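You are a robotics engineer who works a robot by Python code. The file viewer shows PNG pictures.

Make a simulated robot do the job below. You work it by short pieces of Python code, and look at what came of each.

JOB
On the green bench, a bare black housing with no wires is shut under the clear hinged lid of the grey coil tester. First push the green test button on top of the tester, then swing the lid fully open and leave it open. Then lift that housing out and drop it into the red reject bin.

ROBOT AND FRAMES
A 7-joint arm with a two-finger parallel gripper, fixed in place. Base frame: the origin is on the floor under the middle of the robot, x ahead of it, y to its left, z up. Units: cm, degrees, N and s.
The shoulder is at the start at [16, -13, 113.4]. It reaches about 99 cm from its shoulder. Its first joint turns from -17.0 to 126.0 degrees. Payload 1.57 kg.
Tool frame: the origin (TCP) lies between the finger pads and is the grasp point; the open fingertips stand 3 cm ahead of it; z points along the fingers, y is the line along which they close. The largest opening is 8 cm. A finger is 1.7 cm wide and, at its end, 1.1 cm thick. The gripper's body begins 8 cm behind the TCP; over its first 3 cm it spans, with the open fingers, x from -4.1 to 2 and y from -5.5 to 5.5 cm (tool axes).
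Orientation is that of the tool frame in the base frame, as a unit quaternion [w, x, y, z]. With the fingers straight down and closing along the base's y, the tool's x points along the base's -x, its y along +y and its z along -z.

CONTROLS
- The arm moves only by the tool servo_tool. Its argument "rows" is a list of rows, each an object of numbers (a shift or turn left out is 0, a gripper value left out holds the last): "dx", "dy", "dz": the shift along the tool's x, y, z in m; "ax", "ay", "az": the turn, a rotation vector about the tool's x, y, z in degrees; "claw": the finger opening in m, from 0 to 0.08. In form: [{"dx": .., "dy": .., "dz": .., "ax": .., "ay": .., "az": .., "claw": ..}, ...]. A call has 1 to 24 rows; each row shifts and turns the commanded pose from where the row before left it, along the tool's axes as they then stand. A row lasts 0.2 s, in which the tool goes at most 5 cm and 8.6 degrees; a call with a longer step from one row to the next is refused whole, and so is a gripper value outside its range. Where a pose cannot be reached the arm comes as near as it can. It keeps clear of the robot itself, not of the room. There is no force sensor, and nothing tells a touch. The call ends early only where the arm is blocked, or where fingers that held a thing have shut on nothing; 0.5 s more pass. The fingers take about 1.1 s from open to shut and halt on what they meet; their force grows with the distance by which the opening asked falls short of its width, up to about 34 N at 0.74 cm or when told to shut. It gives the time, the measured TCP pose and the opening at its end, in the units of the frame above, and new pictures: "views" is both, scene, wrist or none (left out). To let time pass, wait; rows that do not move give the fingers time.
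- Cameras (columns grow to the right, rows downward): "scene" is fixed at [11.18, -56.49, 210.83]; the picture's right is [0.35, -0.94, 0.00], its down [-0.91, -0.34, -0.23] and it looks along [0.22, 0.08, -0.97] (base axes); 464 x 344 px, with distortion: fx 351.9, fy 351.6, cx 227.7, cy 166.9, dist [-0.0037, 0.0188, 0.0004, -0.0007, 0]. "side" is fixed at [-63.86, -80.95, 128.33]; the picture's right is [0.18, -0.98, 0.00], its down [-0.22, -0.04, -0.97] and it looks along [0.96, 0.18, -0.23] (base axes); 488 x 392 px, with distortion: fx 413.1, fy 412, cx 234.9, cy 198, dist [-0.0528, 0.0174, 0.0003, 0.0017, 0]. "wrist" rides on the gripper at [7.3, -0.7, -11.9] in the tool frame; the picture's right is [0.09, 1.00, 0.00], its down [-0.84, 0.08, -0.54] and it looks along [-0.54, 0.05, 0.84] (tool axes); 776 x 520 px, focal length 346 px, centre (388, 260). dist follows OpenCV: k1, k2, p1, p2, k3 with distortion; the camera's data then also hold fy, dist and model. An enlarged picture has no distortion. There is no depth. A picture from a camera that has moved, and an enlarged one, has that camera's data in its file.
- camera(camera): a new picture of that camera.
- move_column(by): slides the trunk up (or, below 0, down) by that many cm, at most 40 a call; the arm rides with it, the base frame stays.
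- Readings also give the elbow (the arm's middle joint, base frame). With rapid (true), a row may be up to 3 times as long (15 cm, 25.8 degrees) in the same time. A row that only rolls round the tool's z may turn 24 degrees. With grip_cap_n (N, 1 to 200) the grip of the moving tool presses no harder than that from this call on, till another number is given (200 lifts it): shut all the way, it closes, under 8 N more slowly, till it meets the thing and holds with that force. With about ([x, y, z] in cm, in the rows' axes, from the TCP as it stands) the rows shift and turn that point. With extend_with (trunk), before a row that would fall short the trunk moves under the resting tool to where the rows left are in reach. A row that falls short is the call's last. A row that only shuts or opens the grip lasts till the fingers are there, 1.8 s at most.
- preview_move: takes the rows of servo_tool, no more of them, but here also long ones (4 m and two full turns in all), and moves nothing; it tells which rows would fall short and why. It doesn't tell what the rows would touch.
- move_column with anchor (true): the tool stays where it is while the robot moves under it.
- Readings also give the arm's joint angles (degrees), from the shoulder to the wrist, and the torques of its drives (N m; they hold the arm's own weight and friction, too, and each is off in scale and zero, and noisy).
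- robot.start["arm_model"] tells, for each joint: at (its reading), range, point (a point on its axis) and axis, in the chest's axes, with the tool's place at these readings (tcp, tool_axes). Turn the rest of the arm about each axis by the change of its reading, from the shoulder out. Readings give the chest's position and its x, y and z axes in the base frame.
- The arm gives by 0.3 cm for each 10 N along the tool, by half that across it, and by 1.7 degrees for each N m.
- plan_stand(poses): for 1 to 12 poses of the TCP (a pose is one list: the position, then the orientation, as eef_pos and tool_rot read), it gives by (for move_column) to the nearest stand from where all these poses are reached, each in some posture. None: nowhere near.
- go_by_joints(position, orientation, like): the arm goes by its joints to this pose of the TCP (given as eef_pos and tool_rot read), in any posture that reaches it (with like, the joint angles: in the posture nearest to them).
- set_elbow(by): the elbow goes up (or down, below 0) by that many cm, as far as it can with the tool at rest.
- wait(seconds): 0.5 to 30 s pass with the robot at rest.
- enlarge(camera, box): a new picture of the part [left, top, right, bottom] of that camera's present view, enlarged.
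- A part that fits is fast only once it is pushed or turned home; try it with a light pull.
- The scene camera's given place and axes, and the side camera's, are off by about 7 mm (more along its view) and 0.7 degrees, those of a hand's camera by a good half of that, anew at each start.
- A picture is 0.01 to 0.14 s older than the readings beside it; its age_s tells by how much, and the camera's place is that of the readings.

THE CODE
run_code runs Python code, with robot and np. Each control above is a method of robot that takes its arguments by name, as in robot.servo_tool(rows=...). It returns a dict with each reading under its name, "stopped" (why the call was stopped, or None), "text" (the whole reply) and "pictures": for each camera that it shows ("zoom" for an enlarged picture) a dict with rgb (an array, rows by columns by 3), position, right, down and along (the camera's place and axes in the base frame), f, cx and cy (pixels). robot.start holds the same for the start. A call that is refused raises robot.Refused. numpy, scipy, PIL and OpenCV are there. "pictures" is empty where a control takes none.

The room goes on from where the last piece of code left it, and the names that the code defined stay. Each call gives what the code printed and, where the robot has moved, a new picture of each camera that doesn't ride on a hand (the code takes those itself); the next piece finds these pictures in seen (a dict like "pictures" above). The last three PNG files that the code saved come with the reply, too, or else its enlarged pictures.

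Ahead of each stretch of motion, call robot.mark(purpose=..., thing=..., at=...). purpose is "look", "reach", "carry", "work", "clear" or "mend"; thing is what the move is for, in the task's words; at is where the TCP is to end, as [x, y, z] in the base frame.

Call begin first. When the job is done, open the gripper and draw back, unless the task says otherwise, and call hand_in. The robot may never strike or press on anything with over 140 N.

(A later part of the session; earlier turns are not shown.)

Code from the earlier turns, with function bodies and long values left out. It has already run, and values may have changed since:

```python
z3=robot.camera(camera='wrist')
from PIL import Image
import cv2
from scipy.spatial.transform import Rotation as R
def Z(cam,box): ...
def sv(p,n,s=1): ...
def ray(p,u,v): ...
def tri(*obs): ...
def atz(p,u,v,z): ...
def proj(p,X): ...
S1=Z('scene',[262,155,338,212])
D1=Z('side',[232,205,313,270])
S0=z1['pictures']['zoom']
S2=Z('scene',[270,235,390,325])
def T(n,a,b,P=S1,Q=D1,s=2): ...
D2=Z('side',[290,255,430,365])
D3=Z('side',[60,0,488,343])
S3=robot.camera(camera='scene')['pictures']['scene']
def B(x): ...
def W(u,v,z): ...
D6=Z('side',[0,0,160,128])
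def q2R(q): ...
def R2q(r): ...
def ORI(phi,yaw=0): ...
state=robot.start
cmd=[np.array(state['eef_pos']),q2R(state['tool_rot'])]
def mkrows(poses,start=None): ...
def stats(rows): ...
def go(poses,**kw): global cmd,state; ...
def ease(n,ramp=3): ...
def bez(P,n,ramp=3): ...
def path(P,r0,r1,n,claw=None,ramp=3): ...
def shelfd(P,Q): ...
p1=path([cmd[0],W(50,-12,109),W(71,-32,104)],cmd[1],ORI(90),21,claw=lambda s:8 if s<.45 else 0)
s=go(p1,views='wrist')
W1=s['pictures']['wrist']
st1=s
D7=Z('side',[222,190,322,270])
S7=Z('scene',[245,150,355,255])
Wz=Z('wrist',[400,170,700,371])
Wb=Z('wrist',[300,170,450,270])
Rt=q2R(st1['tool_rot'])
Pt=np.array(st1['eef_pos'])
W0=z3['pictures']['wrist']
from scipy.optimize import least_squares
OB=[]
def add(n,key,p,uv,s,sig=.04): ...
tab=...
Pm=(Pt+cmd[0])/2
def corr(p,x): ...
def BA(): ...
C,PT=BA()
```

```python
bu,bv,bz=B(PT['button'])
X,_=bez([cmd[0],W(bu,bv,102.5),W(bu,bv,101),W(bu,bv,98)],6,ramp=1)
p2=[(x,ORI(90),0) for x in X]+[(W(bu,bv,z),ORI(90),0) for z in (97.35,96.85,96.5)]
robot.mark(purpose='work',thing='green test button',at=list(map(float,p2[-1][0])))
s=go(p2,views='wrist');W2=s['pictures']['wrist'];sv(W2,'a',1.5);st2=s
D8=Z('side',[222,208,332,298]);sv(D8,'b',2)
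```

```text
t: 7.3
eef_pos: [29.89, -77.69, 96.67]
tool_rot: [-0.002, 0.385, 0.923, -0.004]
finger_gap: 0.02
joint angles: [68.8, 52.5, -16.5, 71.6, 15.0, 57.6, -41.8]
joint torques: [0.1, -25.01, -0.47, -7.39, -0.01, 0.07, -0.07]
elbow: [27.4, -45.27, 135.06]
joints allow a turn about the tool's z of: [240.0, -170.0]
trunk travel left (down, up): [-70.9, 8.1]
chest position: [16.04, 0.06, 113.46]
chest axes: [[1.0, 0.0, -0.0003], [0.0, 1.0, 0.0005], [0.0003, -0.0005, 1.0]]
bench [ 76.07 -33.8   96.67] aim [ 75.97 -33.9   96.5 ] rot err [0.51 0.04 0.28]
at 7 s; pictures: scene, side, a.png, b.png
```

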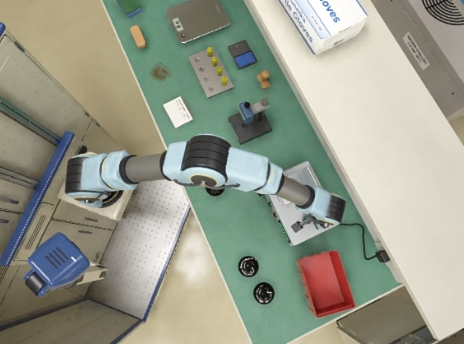

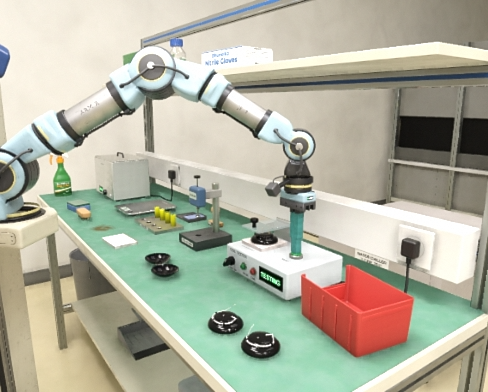

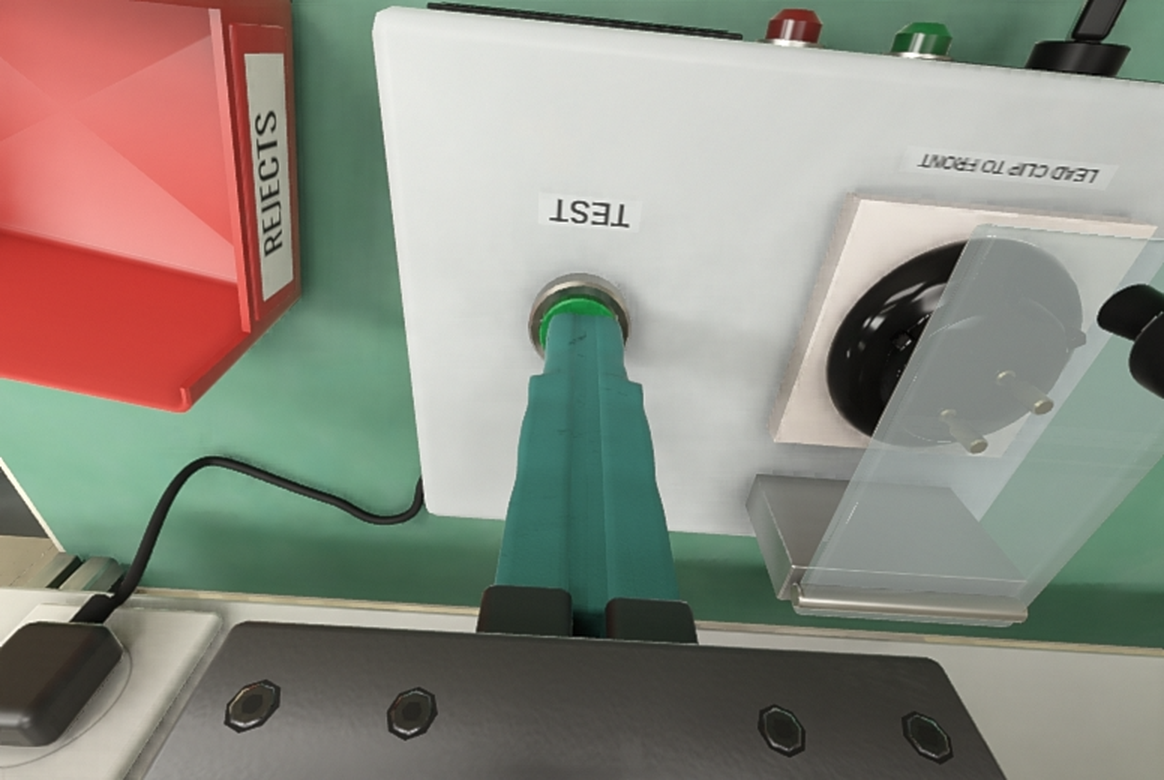

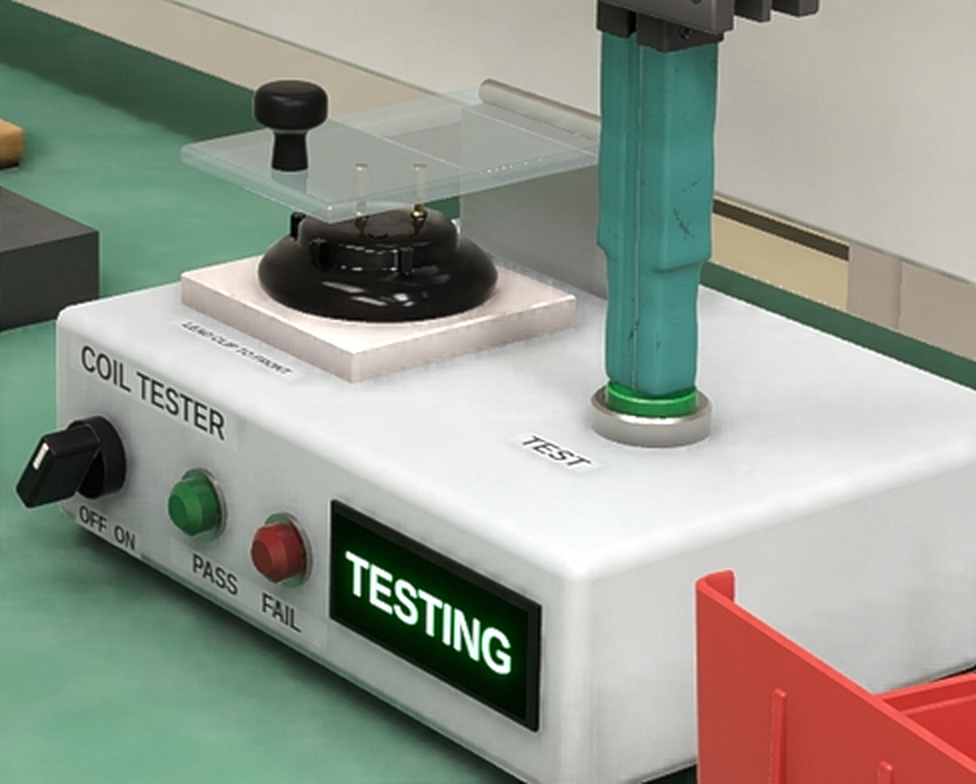

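```python
for n,uv in dict(nestFR=(858,203),nestBR=(776,442),pin1=(1043,406),pin2=(977,446),postFR=(792,566),hingeR=(797,604),hingeL=(1026,615),lidFR=(978,237),binBL=(184,410)).items(): add(n,'W2',W2,uv,1.5,.15 if n[:3]=='bin' else .05)
R2=q2R(st2['tool_rot']);P2=np.array(st2['eef_pos'])
add(P2+R2.apply([.7,0,3]),'W2',W2,(586,315),1.5,.1)
add(P2+R2.apply([0,0,3]),'D',D8,(652,386),2,.1)
C,PT=BA()
for k in ('button','hingeL','hingeR','lidFL','lidFR','nestFL','nestFR','nestBR','pin1','pin2'):print(k,B(PT[k]))
am=robot.start['arm_model'];ch=np.array(robot.start['chest position'])
def FK(q):
    Rr=np.eye(3);t=np.zeros(3);pts=[]
    for i in range(7):
        p=np.array(am['point'][i]);pts.append(Rr@p+t+ch)
        Ri=R.from_rotvec(np.radians(q[i]-am['at'][i])*np.array(am['axis'][i])).as_matrix()
        t=t+Rr@(p-Ri@p);Rr=Rr@Ri
    return Rr@am['tcp']+t+ch,R.from_matrix(Rr@np.array(am['tool_axes']).T),pts
def track(poses,q):
    q=np.array(q,float);out=[]
    for P,Q,_ in poses:
        q0=q.copy()
        def f(x):
            p,r,_=FK(x);return np.r_[p-P,(r*Q.inv()).as_rotvec(degrees=True),.02*(x-q0)]
        q=least_squares(f,q).x;out.append(q)
    return np.array(out)
H=B((PT['hingeL']+PT['hingeR'])/2);print('H',H)
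lv=-24.2
def tip2tcp(t,Q): return np.array(t)-3*Q.apply([0,0,1])
def corner(u,z,phi,v=None):
    Q=ORI(phi);return (W(u,lv if v is None else v,z)-Q.apply([-.8,0,3]),Q,0)
def arc(th,r,phi): return corner(H[0]-r*np.cos(np.radians(th)),H[2]+r*np.sin(np.radians(th)),phi)
X,s_=bez([W(bu,bv,93.6),W(bu,bv,99),W(66.5,-32,97.5),W(68.2,lv-.3,95.2)],10,ramp=1)
ph=90-32*np.clip((s_-.08)/.92,0,1)
p3=[(tip2tcp(x,ORI(f)),ORI(f),0) for x,f in zip(X,ph)]
print(stats(mkrows(p3)));print(np.array([B(x) for x in X]))
p4=[corner(70.6,95.5,58),corner(71.8,95.6,58)]+[arc(t,np.interp(t,[0,40],[11,10.4]),np.interp(t,[0,92],[58,47])) for t in (-5,2,10,20,30,40,50,60,70,78,85,89,92,100,110)]
qs=track(p3+p4,state['joint angles'])
for q,(a,b,c) in zip(qs,p3+p4):print(q.round(0),B(FK(q)[2][3]),B(FK(q)[2][5]),shelfd(a,b))
print(robot.preview_move(rows=mkrows(p3[1::2]+p4))['text'])
```

```text
cost 45.30180541723911 max 3.0884130786248676
button [ 76.03 -33.91  94.04]
hingeL [ 82.82 -18.67  97.73]
hingeR [ 82.91 -26.19  97.69]
lidFL [ 70.87 -18.93  97.79]
lidFR [ 70.92 -26.12  97.8 ]
nestFL [ 71.24 -18.36  93.62]
nestFR [ 71.32 -26.69  93.55]
nestBR [ 79.65 -26.62  93.6 ]
pin1 [ 75.15 -22.09  97.26]
pin2 [ 76.57 -23.07  97.24]
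H [ 82.86 -22.43  97.71]
(10, np.float64(1.8773307618515038), np.float64(3.7267080745341743))
[[ 75.81 -33.86  94.73]
 [ 74.91 -33.62  96.14]
 [ 73.51 -33.1   96.95]
 [ 72.   -32.35  97.26]
 [ 70.59 -31.38  97.24]
 [ 69.39 -30.19  96.99]
 [ 68.52 -28.78  96.57]
 [ 68.07 -27.21  96.06]
 [ 68.03 -25.58  95.54]
 [ 68.2  -24.5   95.2 ]]
[ 69.  52. -16.  71.  15.  59. -42.] [ 51.04 -12.68 135.35] [ 75.81 -33.87 120.23] 15.4
[ 70.  48. -15.  77.  16.  55. -45.] [ 49.31 -12.4  137.73] [ 73.4  -33.63 121.6 ] 14.4
[ 71.  43. -14.  84.  18.  49. -48.] [ 47.26 -12.15 140.11] [ 70.35 -33.11 122.26] 14.8
[ 73.  39. -12.  91.  21.  43. -52.] [ 45.15 -12.04 142.11] [ 67.2  -32.37 122.31] 16.4
[ 76.  36.  -9.  98.  24.  37. -56.] [ 43.09 -12.12 143.72] [ 64.17 -31.4  121.92] 18.6
[ 80.  33.  -5. 105.  28.  31. -61.] [ 41.09 -12.45 144.96] [ 61.39 -30.2  121.2 ] 21.1
[ 85.  31.   1. 111.  33.  24. -68.] [ 39.16 -13.16 145.8 ] [ 58.97 -28.79 120.21] 23.6
[ 92.  30.  10. 116.  39.  18. -75.] [ 37.21 -14.49 146.2 ] [ 57.   -27.22 119.04] 25.8
[102.  31.  22. 120.  43.  10. -81.] [ 34.94 -16.96 145.93] [ 55.5  -25.6  117.76] 27.8
[109.  33.  32. 123.  44.   4. -84.] [ 33.18 -19.36 145.15] [ 54.72 -24.52 116.85] 29.0
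[105.  34.  30. 120.  45.   5. -83.] [ 34.72 -18.84 144.85] [ 56.4  -24.21 116.7 ] 27.8
[102.  34.  27. 119.  44.   6. -81.] [ 35.79 -18.26 144.73] [ 57.6  -24.21 116.8 ] 26.9
[101.  32.  25. 118.  44.   8. -80.] [ 35.73 -17.11 145.48] [ 57.7  -24.21 117.95] 26.0
[100.  30.  24. 118.  44.  10. -79.] [ 35.37 -16.06 146.25] [ 57.61 -24.21 119.23] 25.2
[100.  29.  24. 118.  44.  11. -78.] [ 34.79 -15.39 146.87] [ 57.54 -24.21 120.49] 24.5
[100.  27.  24. 117.  44.  12. -78.] [ 34.32 -14.6  147.46] [ 57.74 -24.21 121.96] 23.4
[ 99.  26.  24. 116.  44.  14. -76.] [ 34.13 -13.94 147.86] [ 58.23 -24.21 123.25] 22.3
[ 98.  26.  23. 114.  44.  15. -75.] [ 34.2  -13.47 148.05] [ 58.98 -24.21 124.34] 21.1
[ 97.  26.  23. 113.  44.  16. -74.] [ 34.41 -13.13 148.12] [ 59.85 -24.21 125.28] 19.8
[ 96.  26.  22. 110.  44.  16. -73.] [ 34.85 -12.98 148.  ] [ 60.93 -24.21 125.98] 18.6
[ 94.  27.  22. 108.  43.  16. -72.] [ 35.49 -13.03 147.71] [ 62.17 -24.21 126.39] 17.3
[ 93.  28.  22. 106.  43.  16. -71.] [ 36.13 -13.2  147.35] [ 63.26 -24.21 126.5 ] 16.3
[ 93.  29.  21. 105.  43.  16. -71.] [ 36.76 -13.44 146.94] [ 64.24 -24.21 126.43] 15.6
[ 92.  29.  22. 104.  44.  15. -71.] [ 37.15 -13.61 146.67] [ 64.82 -24.21 126.32] 15.2
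[ 92.  30.  22. 103.  44.  15. -71.] [ 37.45 -13.76 146.44] [ 65.25 -24.21 126.21] 14.9
[ 89.  31.  20. 101.  42.  16. -69.] [ 38.65 -13.61 145.88] [ 66.68 -24.21 126.05] 13.9
[ 86.  33.  17.  98.  41.  16. -67.] [ 40.15 -13.55 145.02] [ 68.43 -24.21 125.58] 13.0
every row is in reach
at 7 s; pictures: scene, side
```

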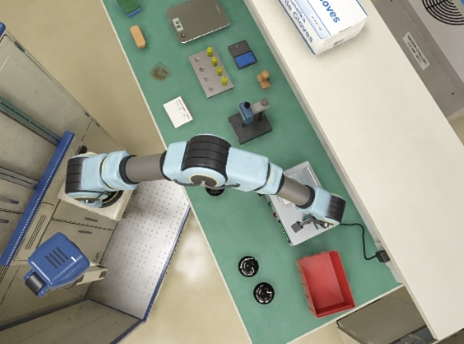

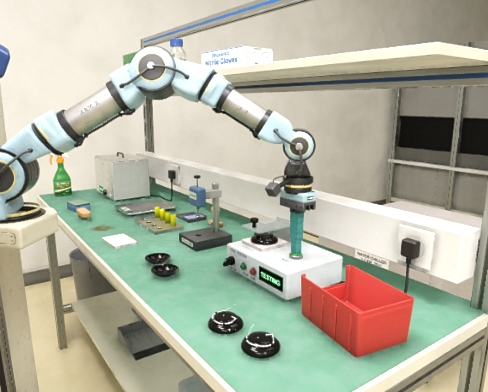

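```python
YAW=-15;lv=-24.5
def corner(u,z,phi,v=None):
    Q=ORI(phi,YAW);return (W(u-.15,lv if v is None else v,z)-Q.apply([-.8,0,3]),Q,0)
X,s_=bez([W(bu,bv,93.6),W(bu,bv,99),W(67,-32,97.5),W(68.6,lv,95.0)],9,ramp=1)
k=np.clip((s_-.08)/.92,0,1)
p3=[(tip2tcp(x,ORI(90-27*f,YAW*f)),ORI(90-27*f,YAW*f),0) for x,f in zip(X,k)]
print(track(p3,state['joint angles'])[-1].round(0))
robot.mark(purpose='reach',thing='clear hinged lid',at=list(map(float,p3[-1][0])))
s=go(p3,views='wrist');W3=s['pictures']['wrist'];sv(W3,'a',1.5);st3=s
D9=Z('side',[222,208,332,298]);sv(D9,'b',2)
```

```text
[ 86.  29.  10. 122.  39.   5. -57.]
t: 9.5
eef_pos: [30.33, -64.72, 97.56]
tool_rot: [0.2, 0.487, 0.842, -0.116]
finger_gap: 0.02
joint angles: [85.5, 29.0, 9.3, 121.7, 41.4, 5.4, -58.7]
joint torques: [0.33, -17.94, 2.05, -7.15, -0.12, -0.02, -0.06]
elbow: [18.16, -35.88, 146.57]
joints allow a turn about the tool's z of: [260.0, -220.0]
trunk travel left (down, up): [-70.9, 8.1]
chest position: [16.04, 0.08, 113.45]
chest axes: [[1.0, 0.0, -0.0003], [0.0, 1.0, 0.0004], [0.0003, -0.0004, 1.0]]
bench [ 67.21 -24.32  97.56] aim [ 67.28 -24.15  97.67] rot err [0.07 0.26 0.07]
at 10 s; pictures: scene, side, a.png, b.png
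```

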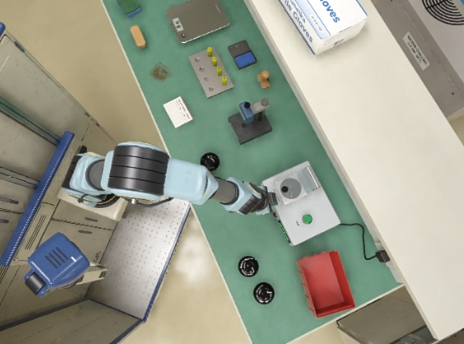

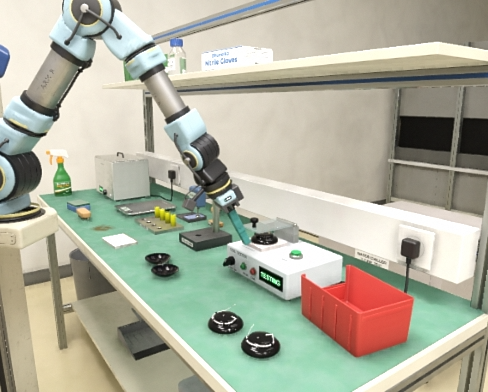

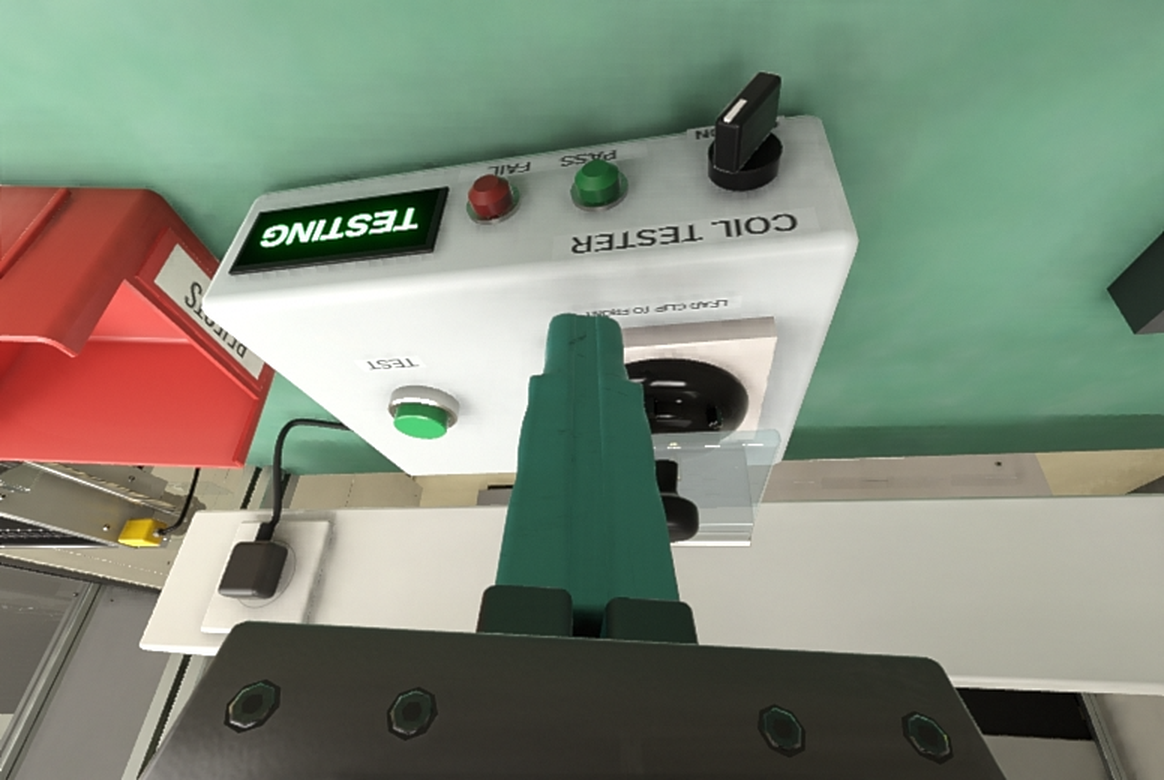

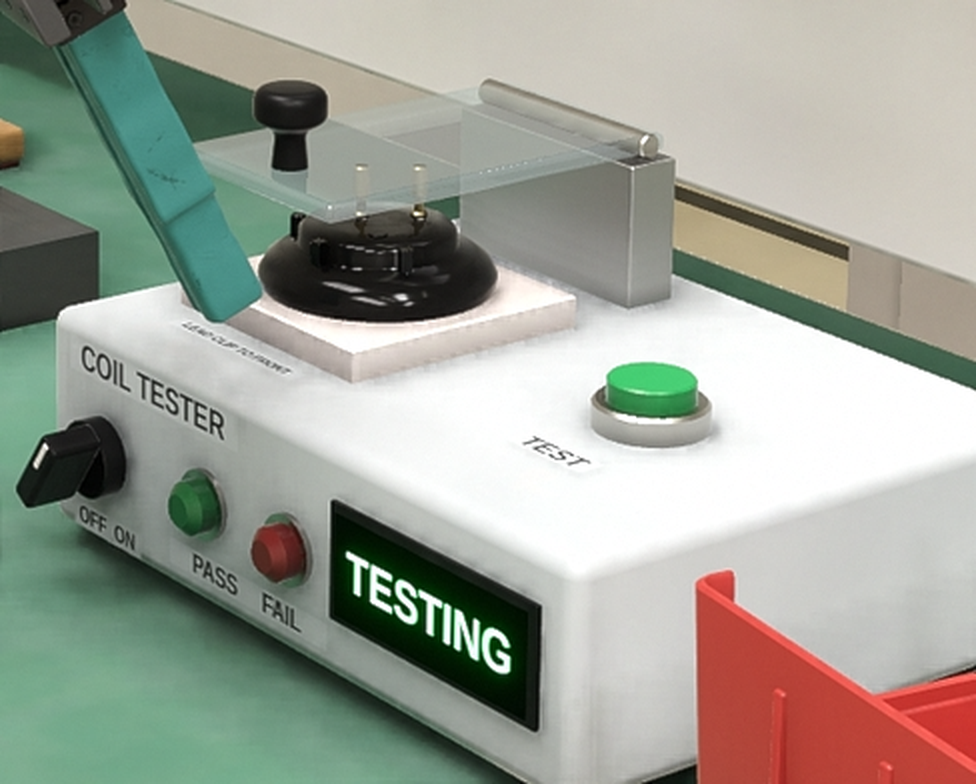

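```python
state=robot.wait(seconds=1.5);print(state['t'],B(state['eef_pos']))
D9=Z('side',[222,208,332,298]);sv(D9,'b',2)
```

```text
11.0 [ 67.23 -24.34  97.57]
at 11 s; pictures: scene, side, b.png
```

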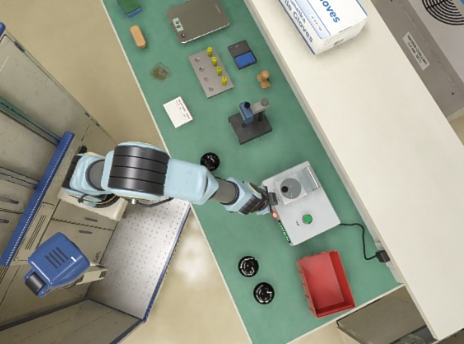

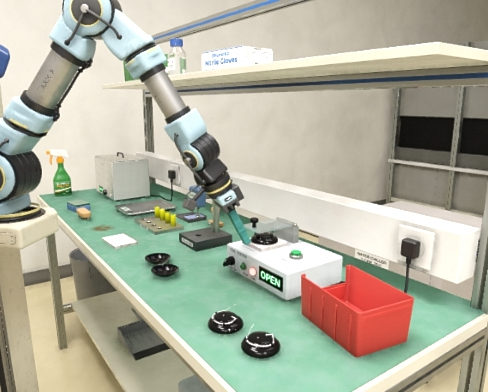

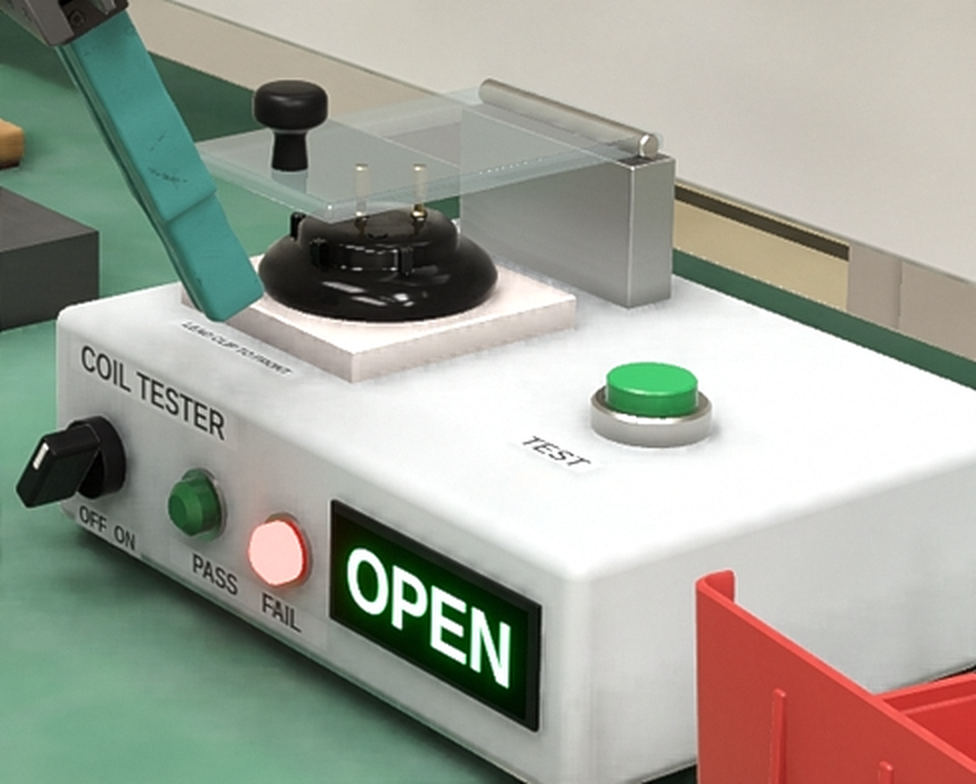

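```python
p4=[corner(70.3,95.3,63),corner(71.3,95.3,63),corner(71.9,95.7,63),corner(72.1,96.5,63),corner(72.15,97.4,63)]
robot.mark(purpose='work',thing='clear hinged lid',at=list(map(float,arc(92,10.4,50)[0])))
s=go(p4,views='wrist');sv(s['pictures']['wrist'],'a',1.5)
D10=Z('side',[222,178,332,268]);sv(D10,'b',2)
```

```text
t: 12.5
eef_pos: [32.21, -65.95, 99.62]
tool_rot: [0.201, 0.486, 0.842, -0.116]
finger_gap: 0.02
joint angles: [76.3, 28.1, 0.8, 117.9, 39.6, 10.5, -53.3]
joint torques: [-2.14, -20.35, 4.27, -11.72, 0.51, -1.0, -0.08]
elbow: [21.42, -34.82, 147.32]
joints allow a turn about the tool's z of: [260.0, -220.0]
trunk travel left (down, up): [-70.9, 8.1]
chest position: [16.08, -0.03, 113.41]
chest axes: [[1.0, 0.0, 0.0], [0.0, 1.0, 0.0], [0.0, 0.0, 1.0]]
bench [ 69.41 -23.86  99.62] aim [ 70.   -23.96  99.71] rot err [-0.01  0.15 -0.01]
at 12 s; pictures: scene, side, a.png, b.png
```

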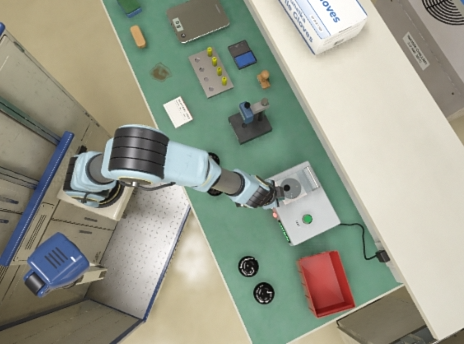

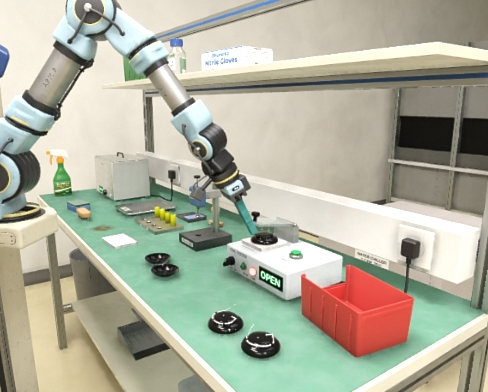

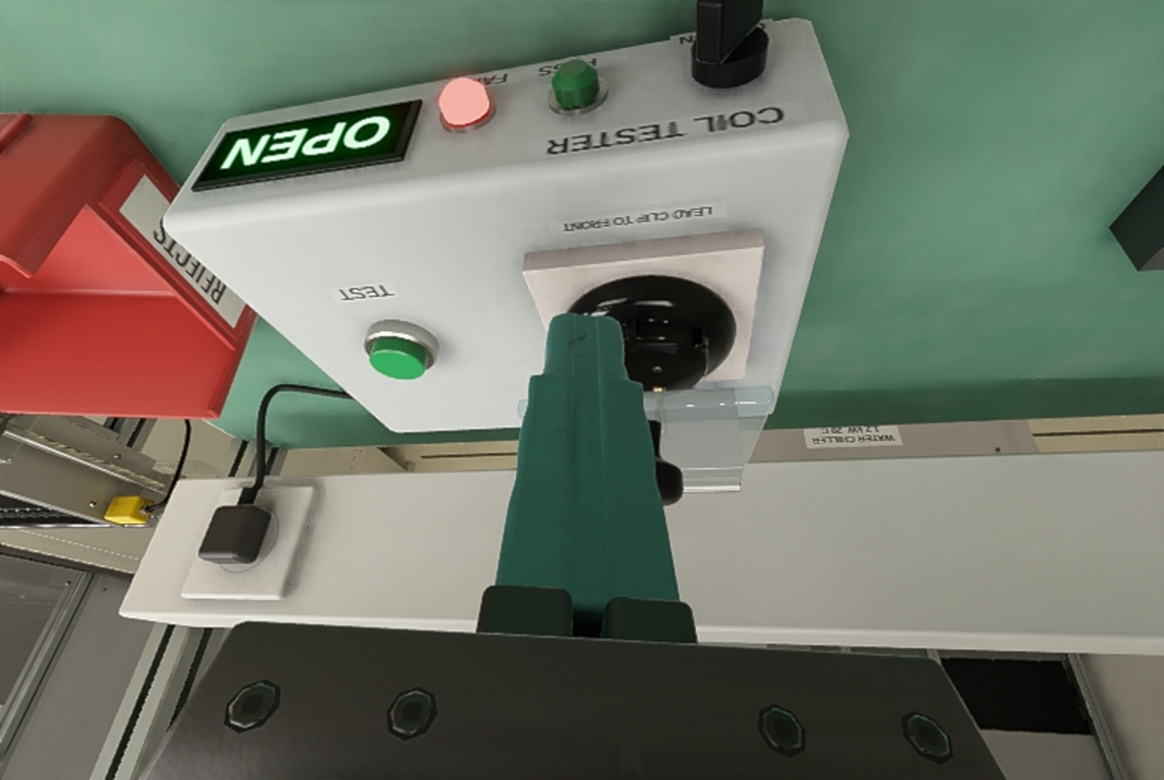

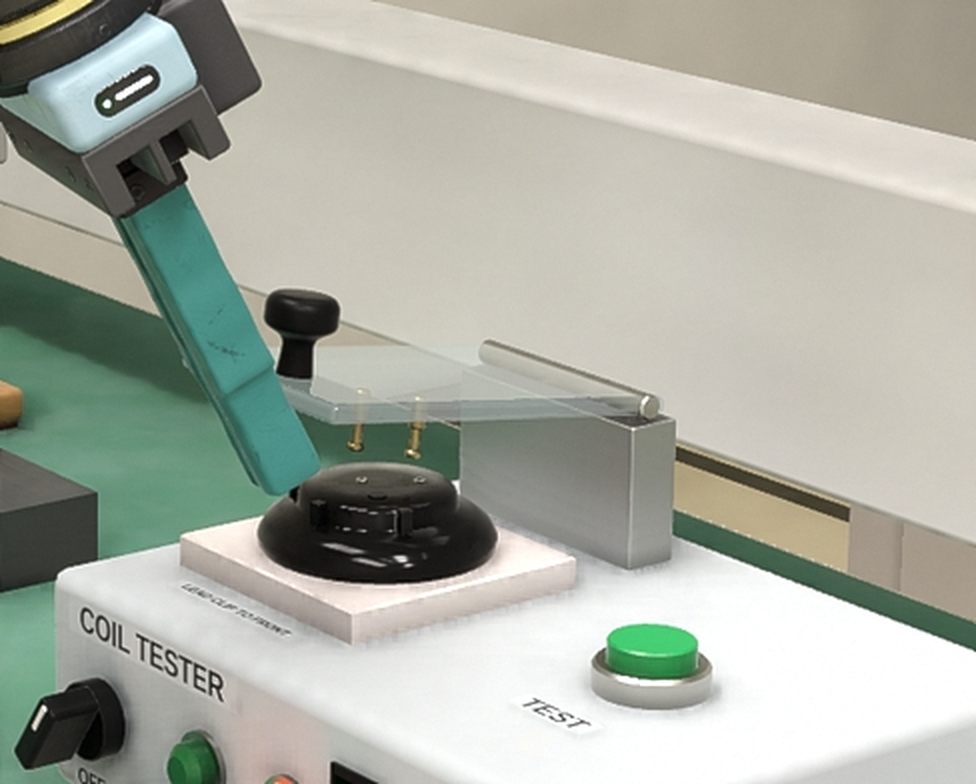

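```python
def sweep(th):
    phi=np.interp(th,[5,35,90],[63,56,50]);a=np.radians(th);f=np.radians(phi)
    if th<phi:
        r=np.interp(th,[5,35],[12.13,12.0])
        return corner(H[0]-r*np.cos(a)+1.7*np.cos(f),H[2]+r*np.sin(a)-1.7*np.sin(f),phi)
    return arc(th,10.3,phi)
p5=[sweep(t) for t in (8,13,20,28,36,44,52,60,68,75,81,86,89)]
print(np.array([B(p[0]) for p in p5]),[shelfd(a,b) for a,b,c in p5][-1])
s=go(p5,views='wrist');sv(s['pictures']['wrist'],'a',1.5);W5=s['pictures']['wrist']
D11=Z('side',[222,168,332,258]);sv(D11,'b',2)
S11=Z('scene',[262,140,352,208]);sv(S11,'c',2)
```

```text
[[ 69.47 -23.96 100.18]
 [ 69.67 -23.94 101.18]
 [ 70.1  -23.93 102.55]
 [ 70.79 -23.91 104.03]
 [ 71.69 -23.89 105.39]
 [ 72.76 -23.89 106.65]
 [ 73.99 -23.88 107.75]
 [ 75.21 -23.87 108.56]
 [ 76.47 -23.86 109.15]
 [ 77.64 -23.86 109.51]
 [ 78.67 -23.85 109.71]
 [ 79.55 -23.85 109.79]
 [ 80.08 -23.84 109.8 ]] 13.7
t: 15.5
eef_pos: [40.24, -73.71, 109.98]
tool_rot: [0.296, 0.471, 0.813, -0.172]
finger_gap: 0.02
joint angles: [68.1, 26.7, -3.3, 104.2, 40.6, 12.5, -47.4]
joint torques: [0.16, -20.45, 0.77, -9.5, -0.03, -0.21, -0.01]
elbow: [24.16, -33.15, 147.64]
joints allow a turn about the tool's z of: [250.0, -220.0]
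trunk travel left (down, up): [-70.9, 8.1]
chest position: [16.13, -0.08, 113.37]
chest axes: [[1.0, 0.0, -0.0003], [0.0, 1.0, 0.0004], [0.0003, -0.0004, 1.0]]
bench [ 80.57 -23.67 109.98] aim [ 80.08 -23.84 109.8 ] rot err [ 0.16 -0.15  0.11]
at 16 s; pictures: scene, side, a.png, b.png, c.png
```

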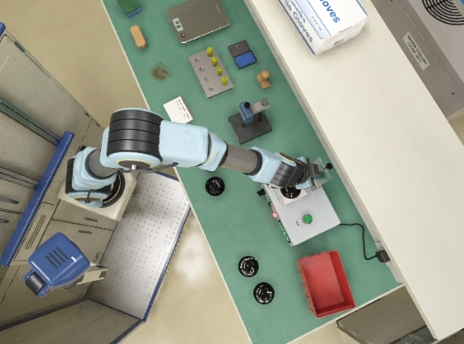

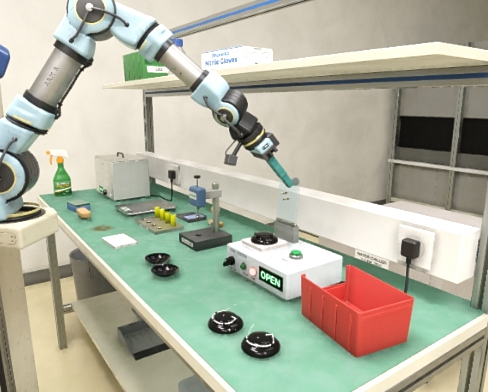

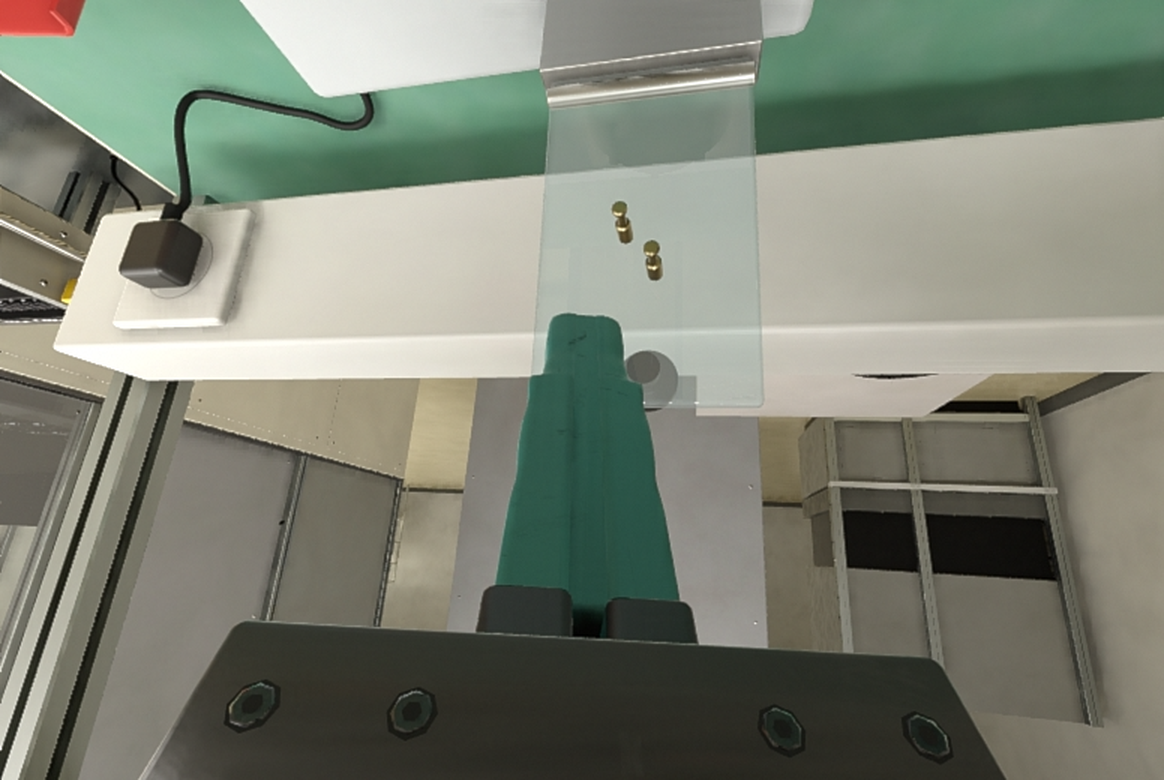

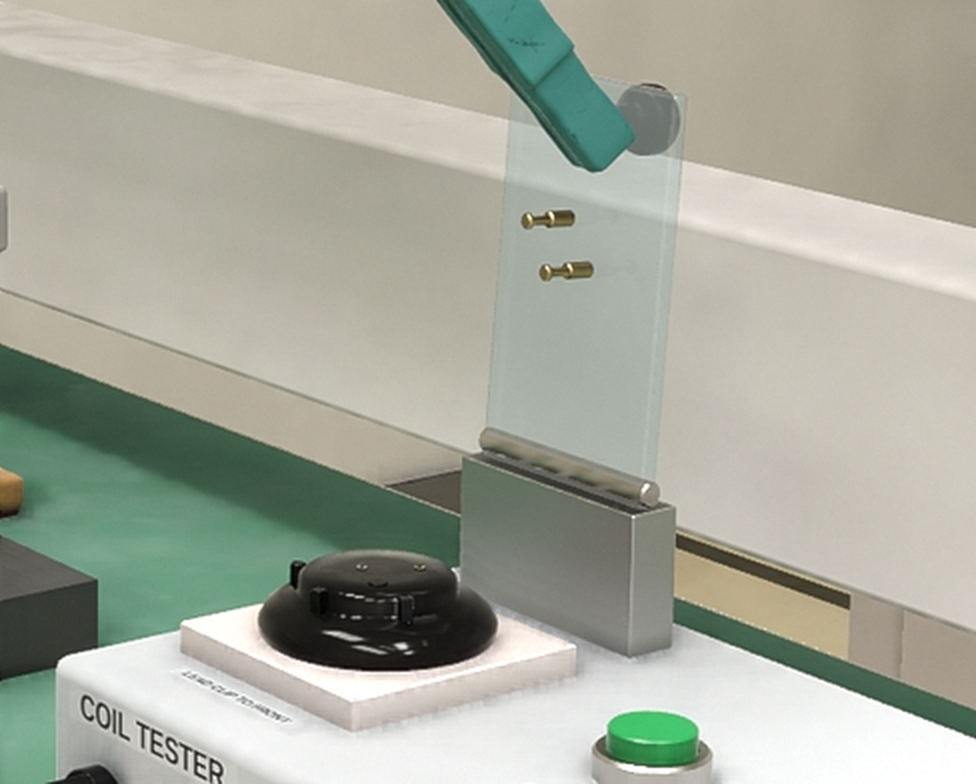

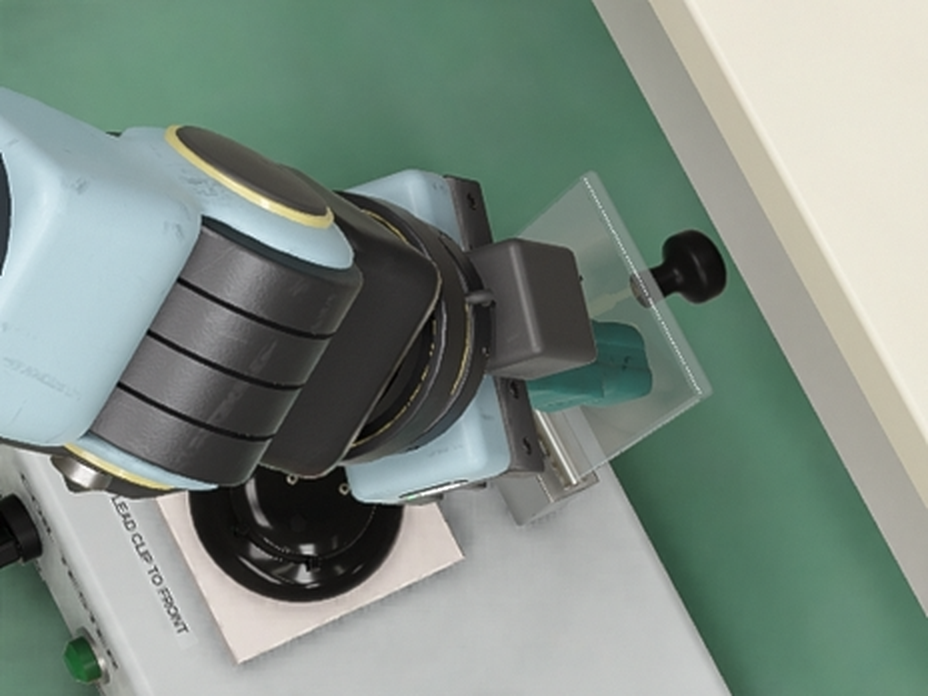

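```python
def lidpt(r,h,v,th):
    a=np.radians(th);return W(H[0]-r*np.cos(a)+h*np.sin(a),v,H[2]+r*np.sin(a)+h*np.cos(a))
def lidangle(p):
    im=p['rgb'].astype(int);m=(im[...,0]-im[...,2]>35)&(im[...,0]>im[...,1]);m[:90]=0;m[175:]=0;m[:,:240]=0;m[:,400:]=0
    ys,xs=np.nonzero(m);c=np.array([xs.mean(),ys.mean()]);q=corr(p,C['D'])
    ths=np.arange(70,150,.1);e=[np.linalg.norm(proj(q,lidpt(7.0,-1.0,-22.58,t))-c) for t in ths]
    return round(ths[np.argmin(e)],1),round(min(e),1),len(xs)
print(lidangle(D11))
def gorel(poses,**kw):
    global state,cmd
    state=robot.servo_tool(rows=mkrows(poses),**kw);cmd=[np.array(poses[-1][0]),poses[-1][1]]
    print(state['t'],state['stopped'],'bench',B(state['eef_pos']),'err',B(np.array(state['eef_pos'])-cmd[0]),'gap',state['finger_gap'],state['joint torques'])
    return state
a0=lidangle(D11)[0];th=89
robot.mark(purpose='work',thing='clear hinged lid',at=list(map(float,arc(105,10.3,50)[0])))
for i in range(3):
    th+=3.5;gorel([arc(th-1.75,10.3,50),arc(th,10.3,50)])
    D12=Z('side',[222,168,332,258]);a=lidangle(D12);print(th,a)
    if a[0]-a0<2.3 or state['joint torques'][5]<-1.0:break
    a0=a[0]
sv(D12,'b',2)
```

```text
(np.float64(91.6), np.float64(1.5), 240)
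16.4 None bench [ 81.22 -23.74 110.  ] err [0.51 0.1  0.22] gap 0.02 [0.62, -19.83, 0.75, -9.42, 0.01, -0.26, -0.04]
92.5 (np.float64(94.8), np.float64(0.6), 242)
17.0 None bench [ 81.92 -23.75 109.95] err [0.59 0.09 0.21] gap 0.02 [0.02, -20.36, 0.7, -9.19, 0.02, -0.32, -0.04]
96.0 (np.float64(97.4), np.float64(0.1), 218)
17.7 None bench [ 82.53 -23.88 109.71] err [ 0.57 -0.04  0.06] gap 0.02 [0.24, -21.06, 0.9, -9.18, 0.09, -0.43, -0.03]
99.5 (np.float64(101.2), np.float64(0.8), 211)
at 18 s; pictures: scene, side, b.png
```

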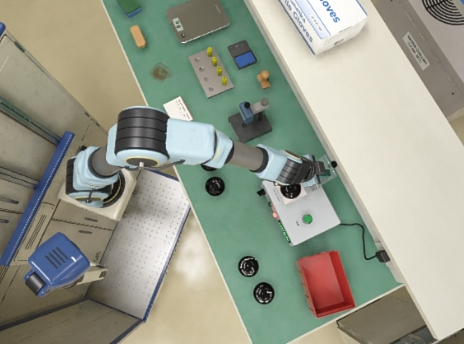

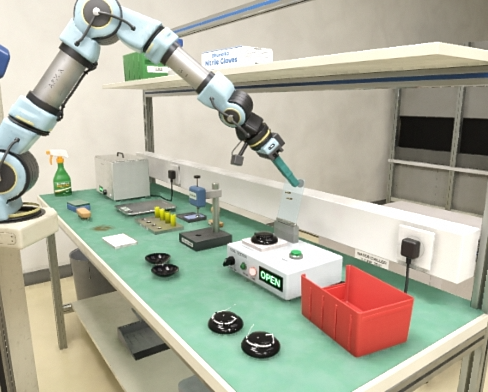

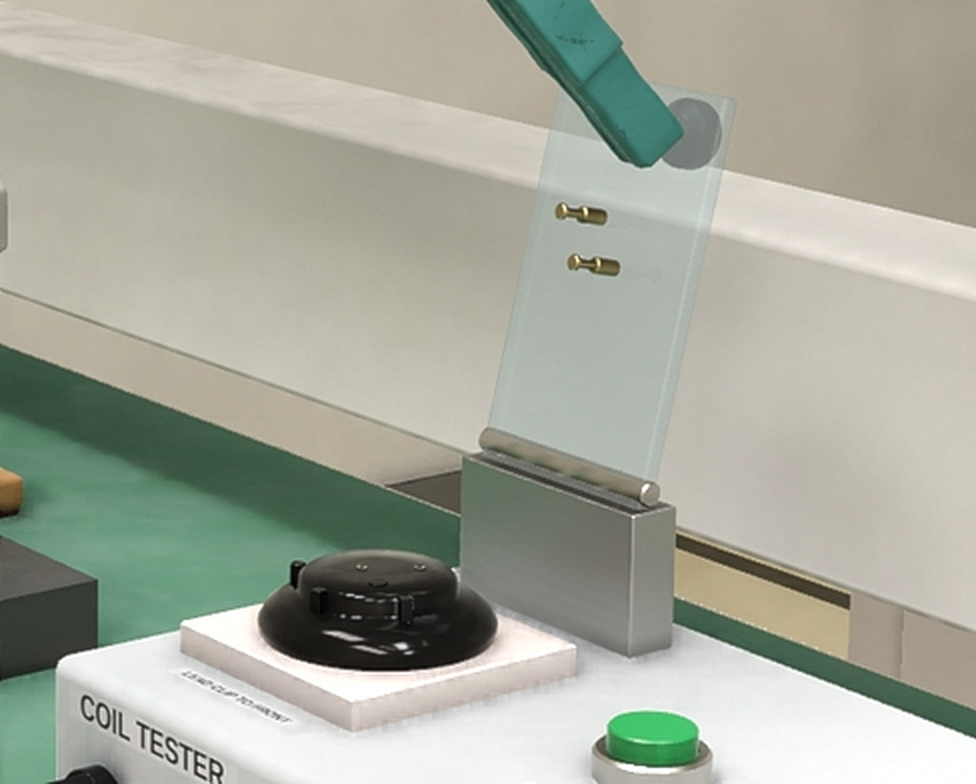

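```python
for i in range(3):
    th+=3.5;gorel([arc(th-1.75,10.3,50),arc(th,10.3,50)])
    D12=Z('side',[222,168,332,258]);a=lidangle(D12);print(th,a,shelfd(state['eef_pos'],cmd[1]))
    if a[0]-a0<2.3 or state['joint torques'][5]<-1.0:break
    a0=a[0]
sv(D12,'b',2)
S12=Z('scene',[262,140,352,208]);sv(S12,'c',2)
```

```text
18.4 None bench [ 82.99 -23.82 109.7 ] err [0.41 0.03 0.17] gap 0.02 [-1.82, -20.38, 2.05, -11.13, 0.22, -0.6, 0.0]
103.0 (np.float64(102.5), np.float64(1.3), 208) 11.6
at 18 s; pictures: scene, side, b.png, c.png
```

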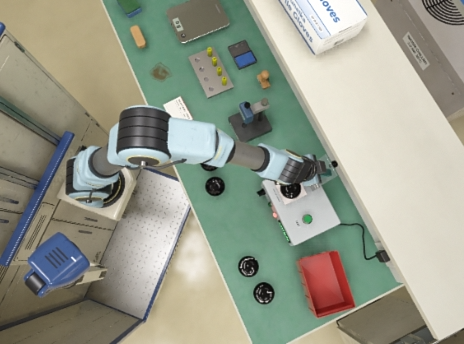

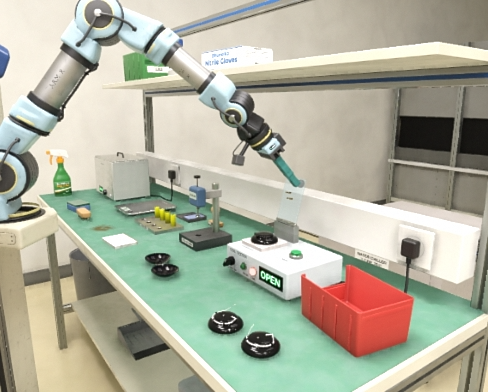

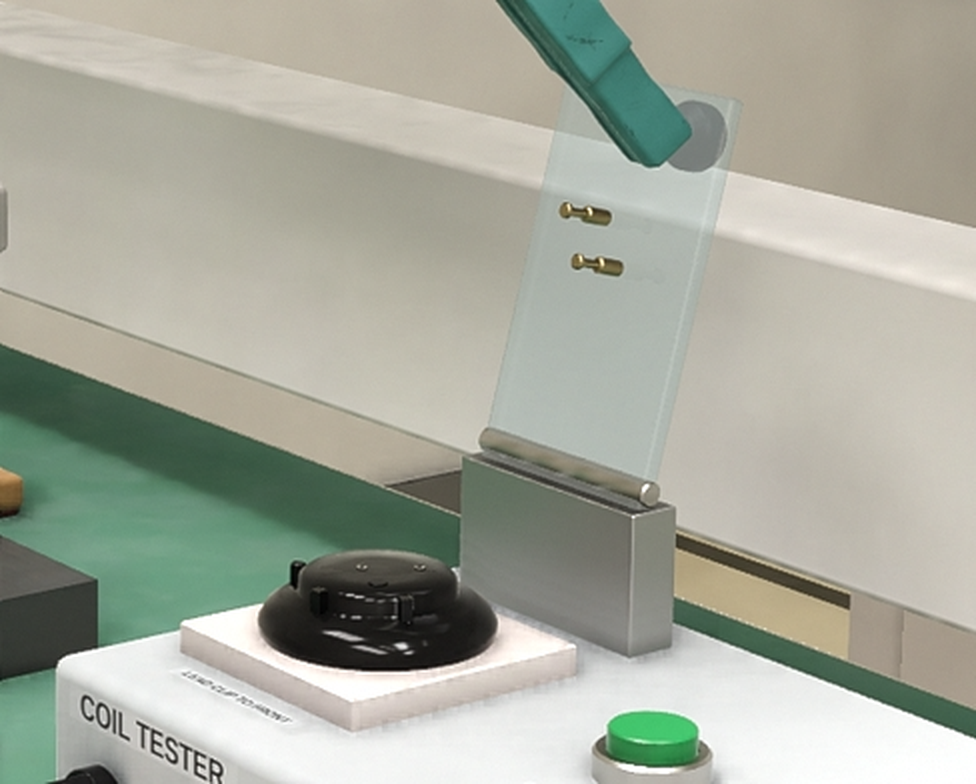

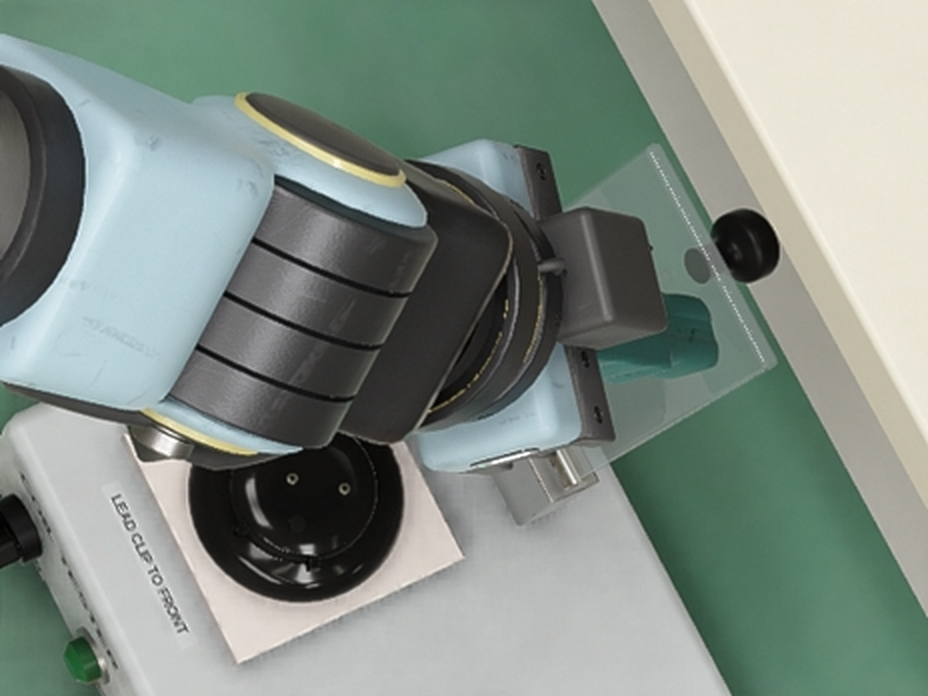

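```python
D13=Z('side',[243,222,287,257]);q=corr(D13,C['D'])
im=cv2.resize(np.ascontiguousarray(D13['rgb']).astype('uint8'),None,fx=2,fy=2,interpolation=cv2.INTER_CUBIC)
im=(255*(im/255.)**.55).astype('uint8');Image.fromarray(im).save('a.png')
hu,hv=75.45,-22.5
def circ(im,q,r,z,col,s=2,c=None):
    u,v=c or (hu,hv)
    for a in np.radians(np.arange(0,360,10)):
        x=proj(q,W(u+r*np.cos(a),v+r*np.sin(a),z))*s;cv2.circle(im,(int(round(x[0])),int(round(x[1]))),3 if abs(np.cos(a))<.01 else 1,col,-1)
circ(im,q,3.6,93.9,(255,0,0));circ(im,q,2.4,95.0,(0,255,0));circ(im,q,2.4,95.8,(255,255,0))
Image.fromarray(im).save('b.png')
im=cv2.resize(np.ascontiguousarray(S12['rgb']).astype('uint8'),None,fx=2,fy=2,interpolation=cv2.INTER_CUBIC);im=(255*(im/255.)**.55).astype('uint8');q=corr(S12,C['S'])
circ(im,q,3.6,93.9,(255,0,0));circ(im,q,2.4,95.8,(255,255,0));Image.fromarray(im[380:680,130:500]).resize((1110,900)).save('c.png')
```

```text
at 18 s; pictures: a.png, b.png, c.png
```

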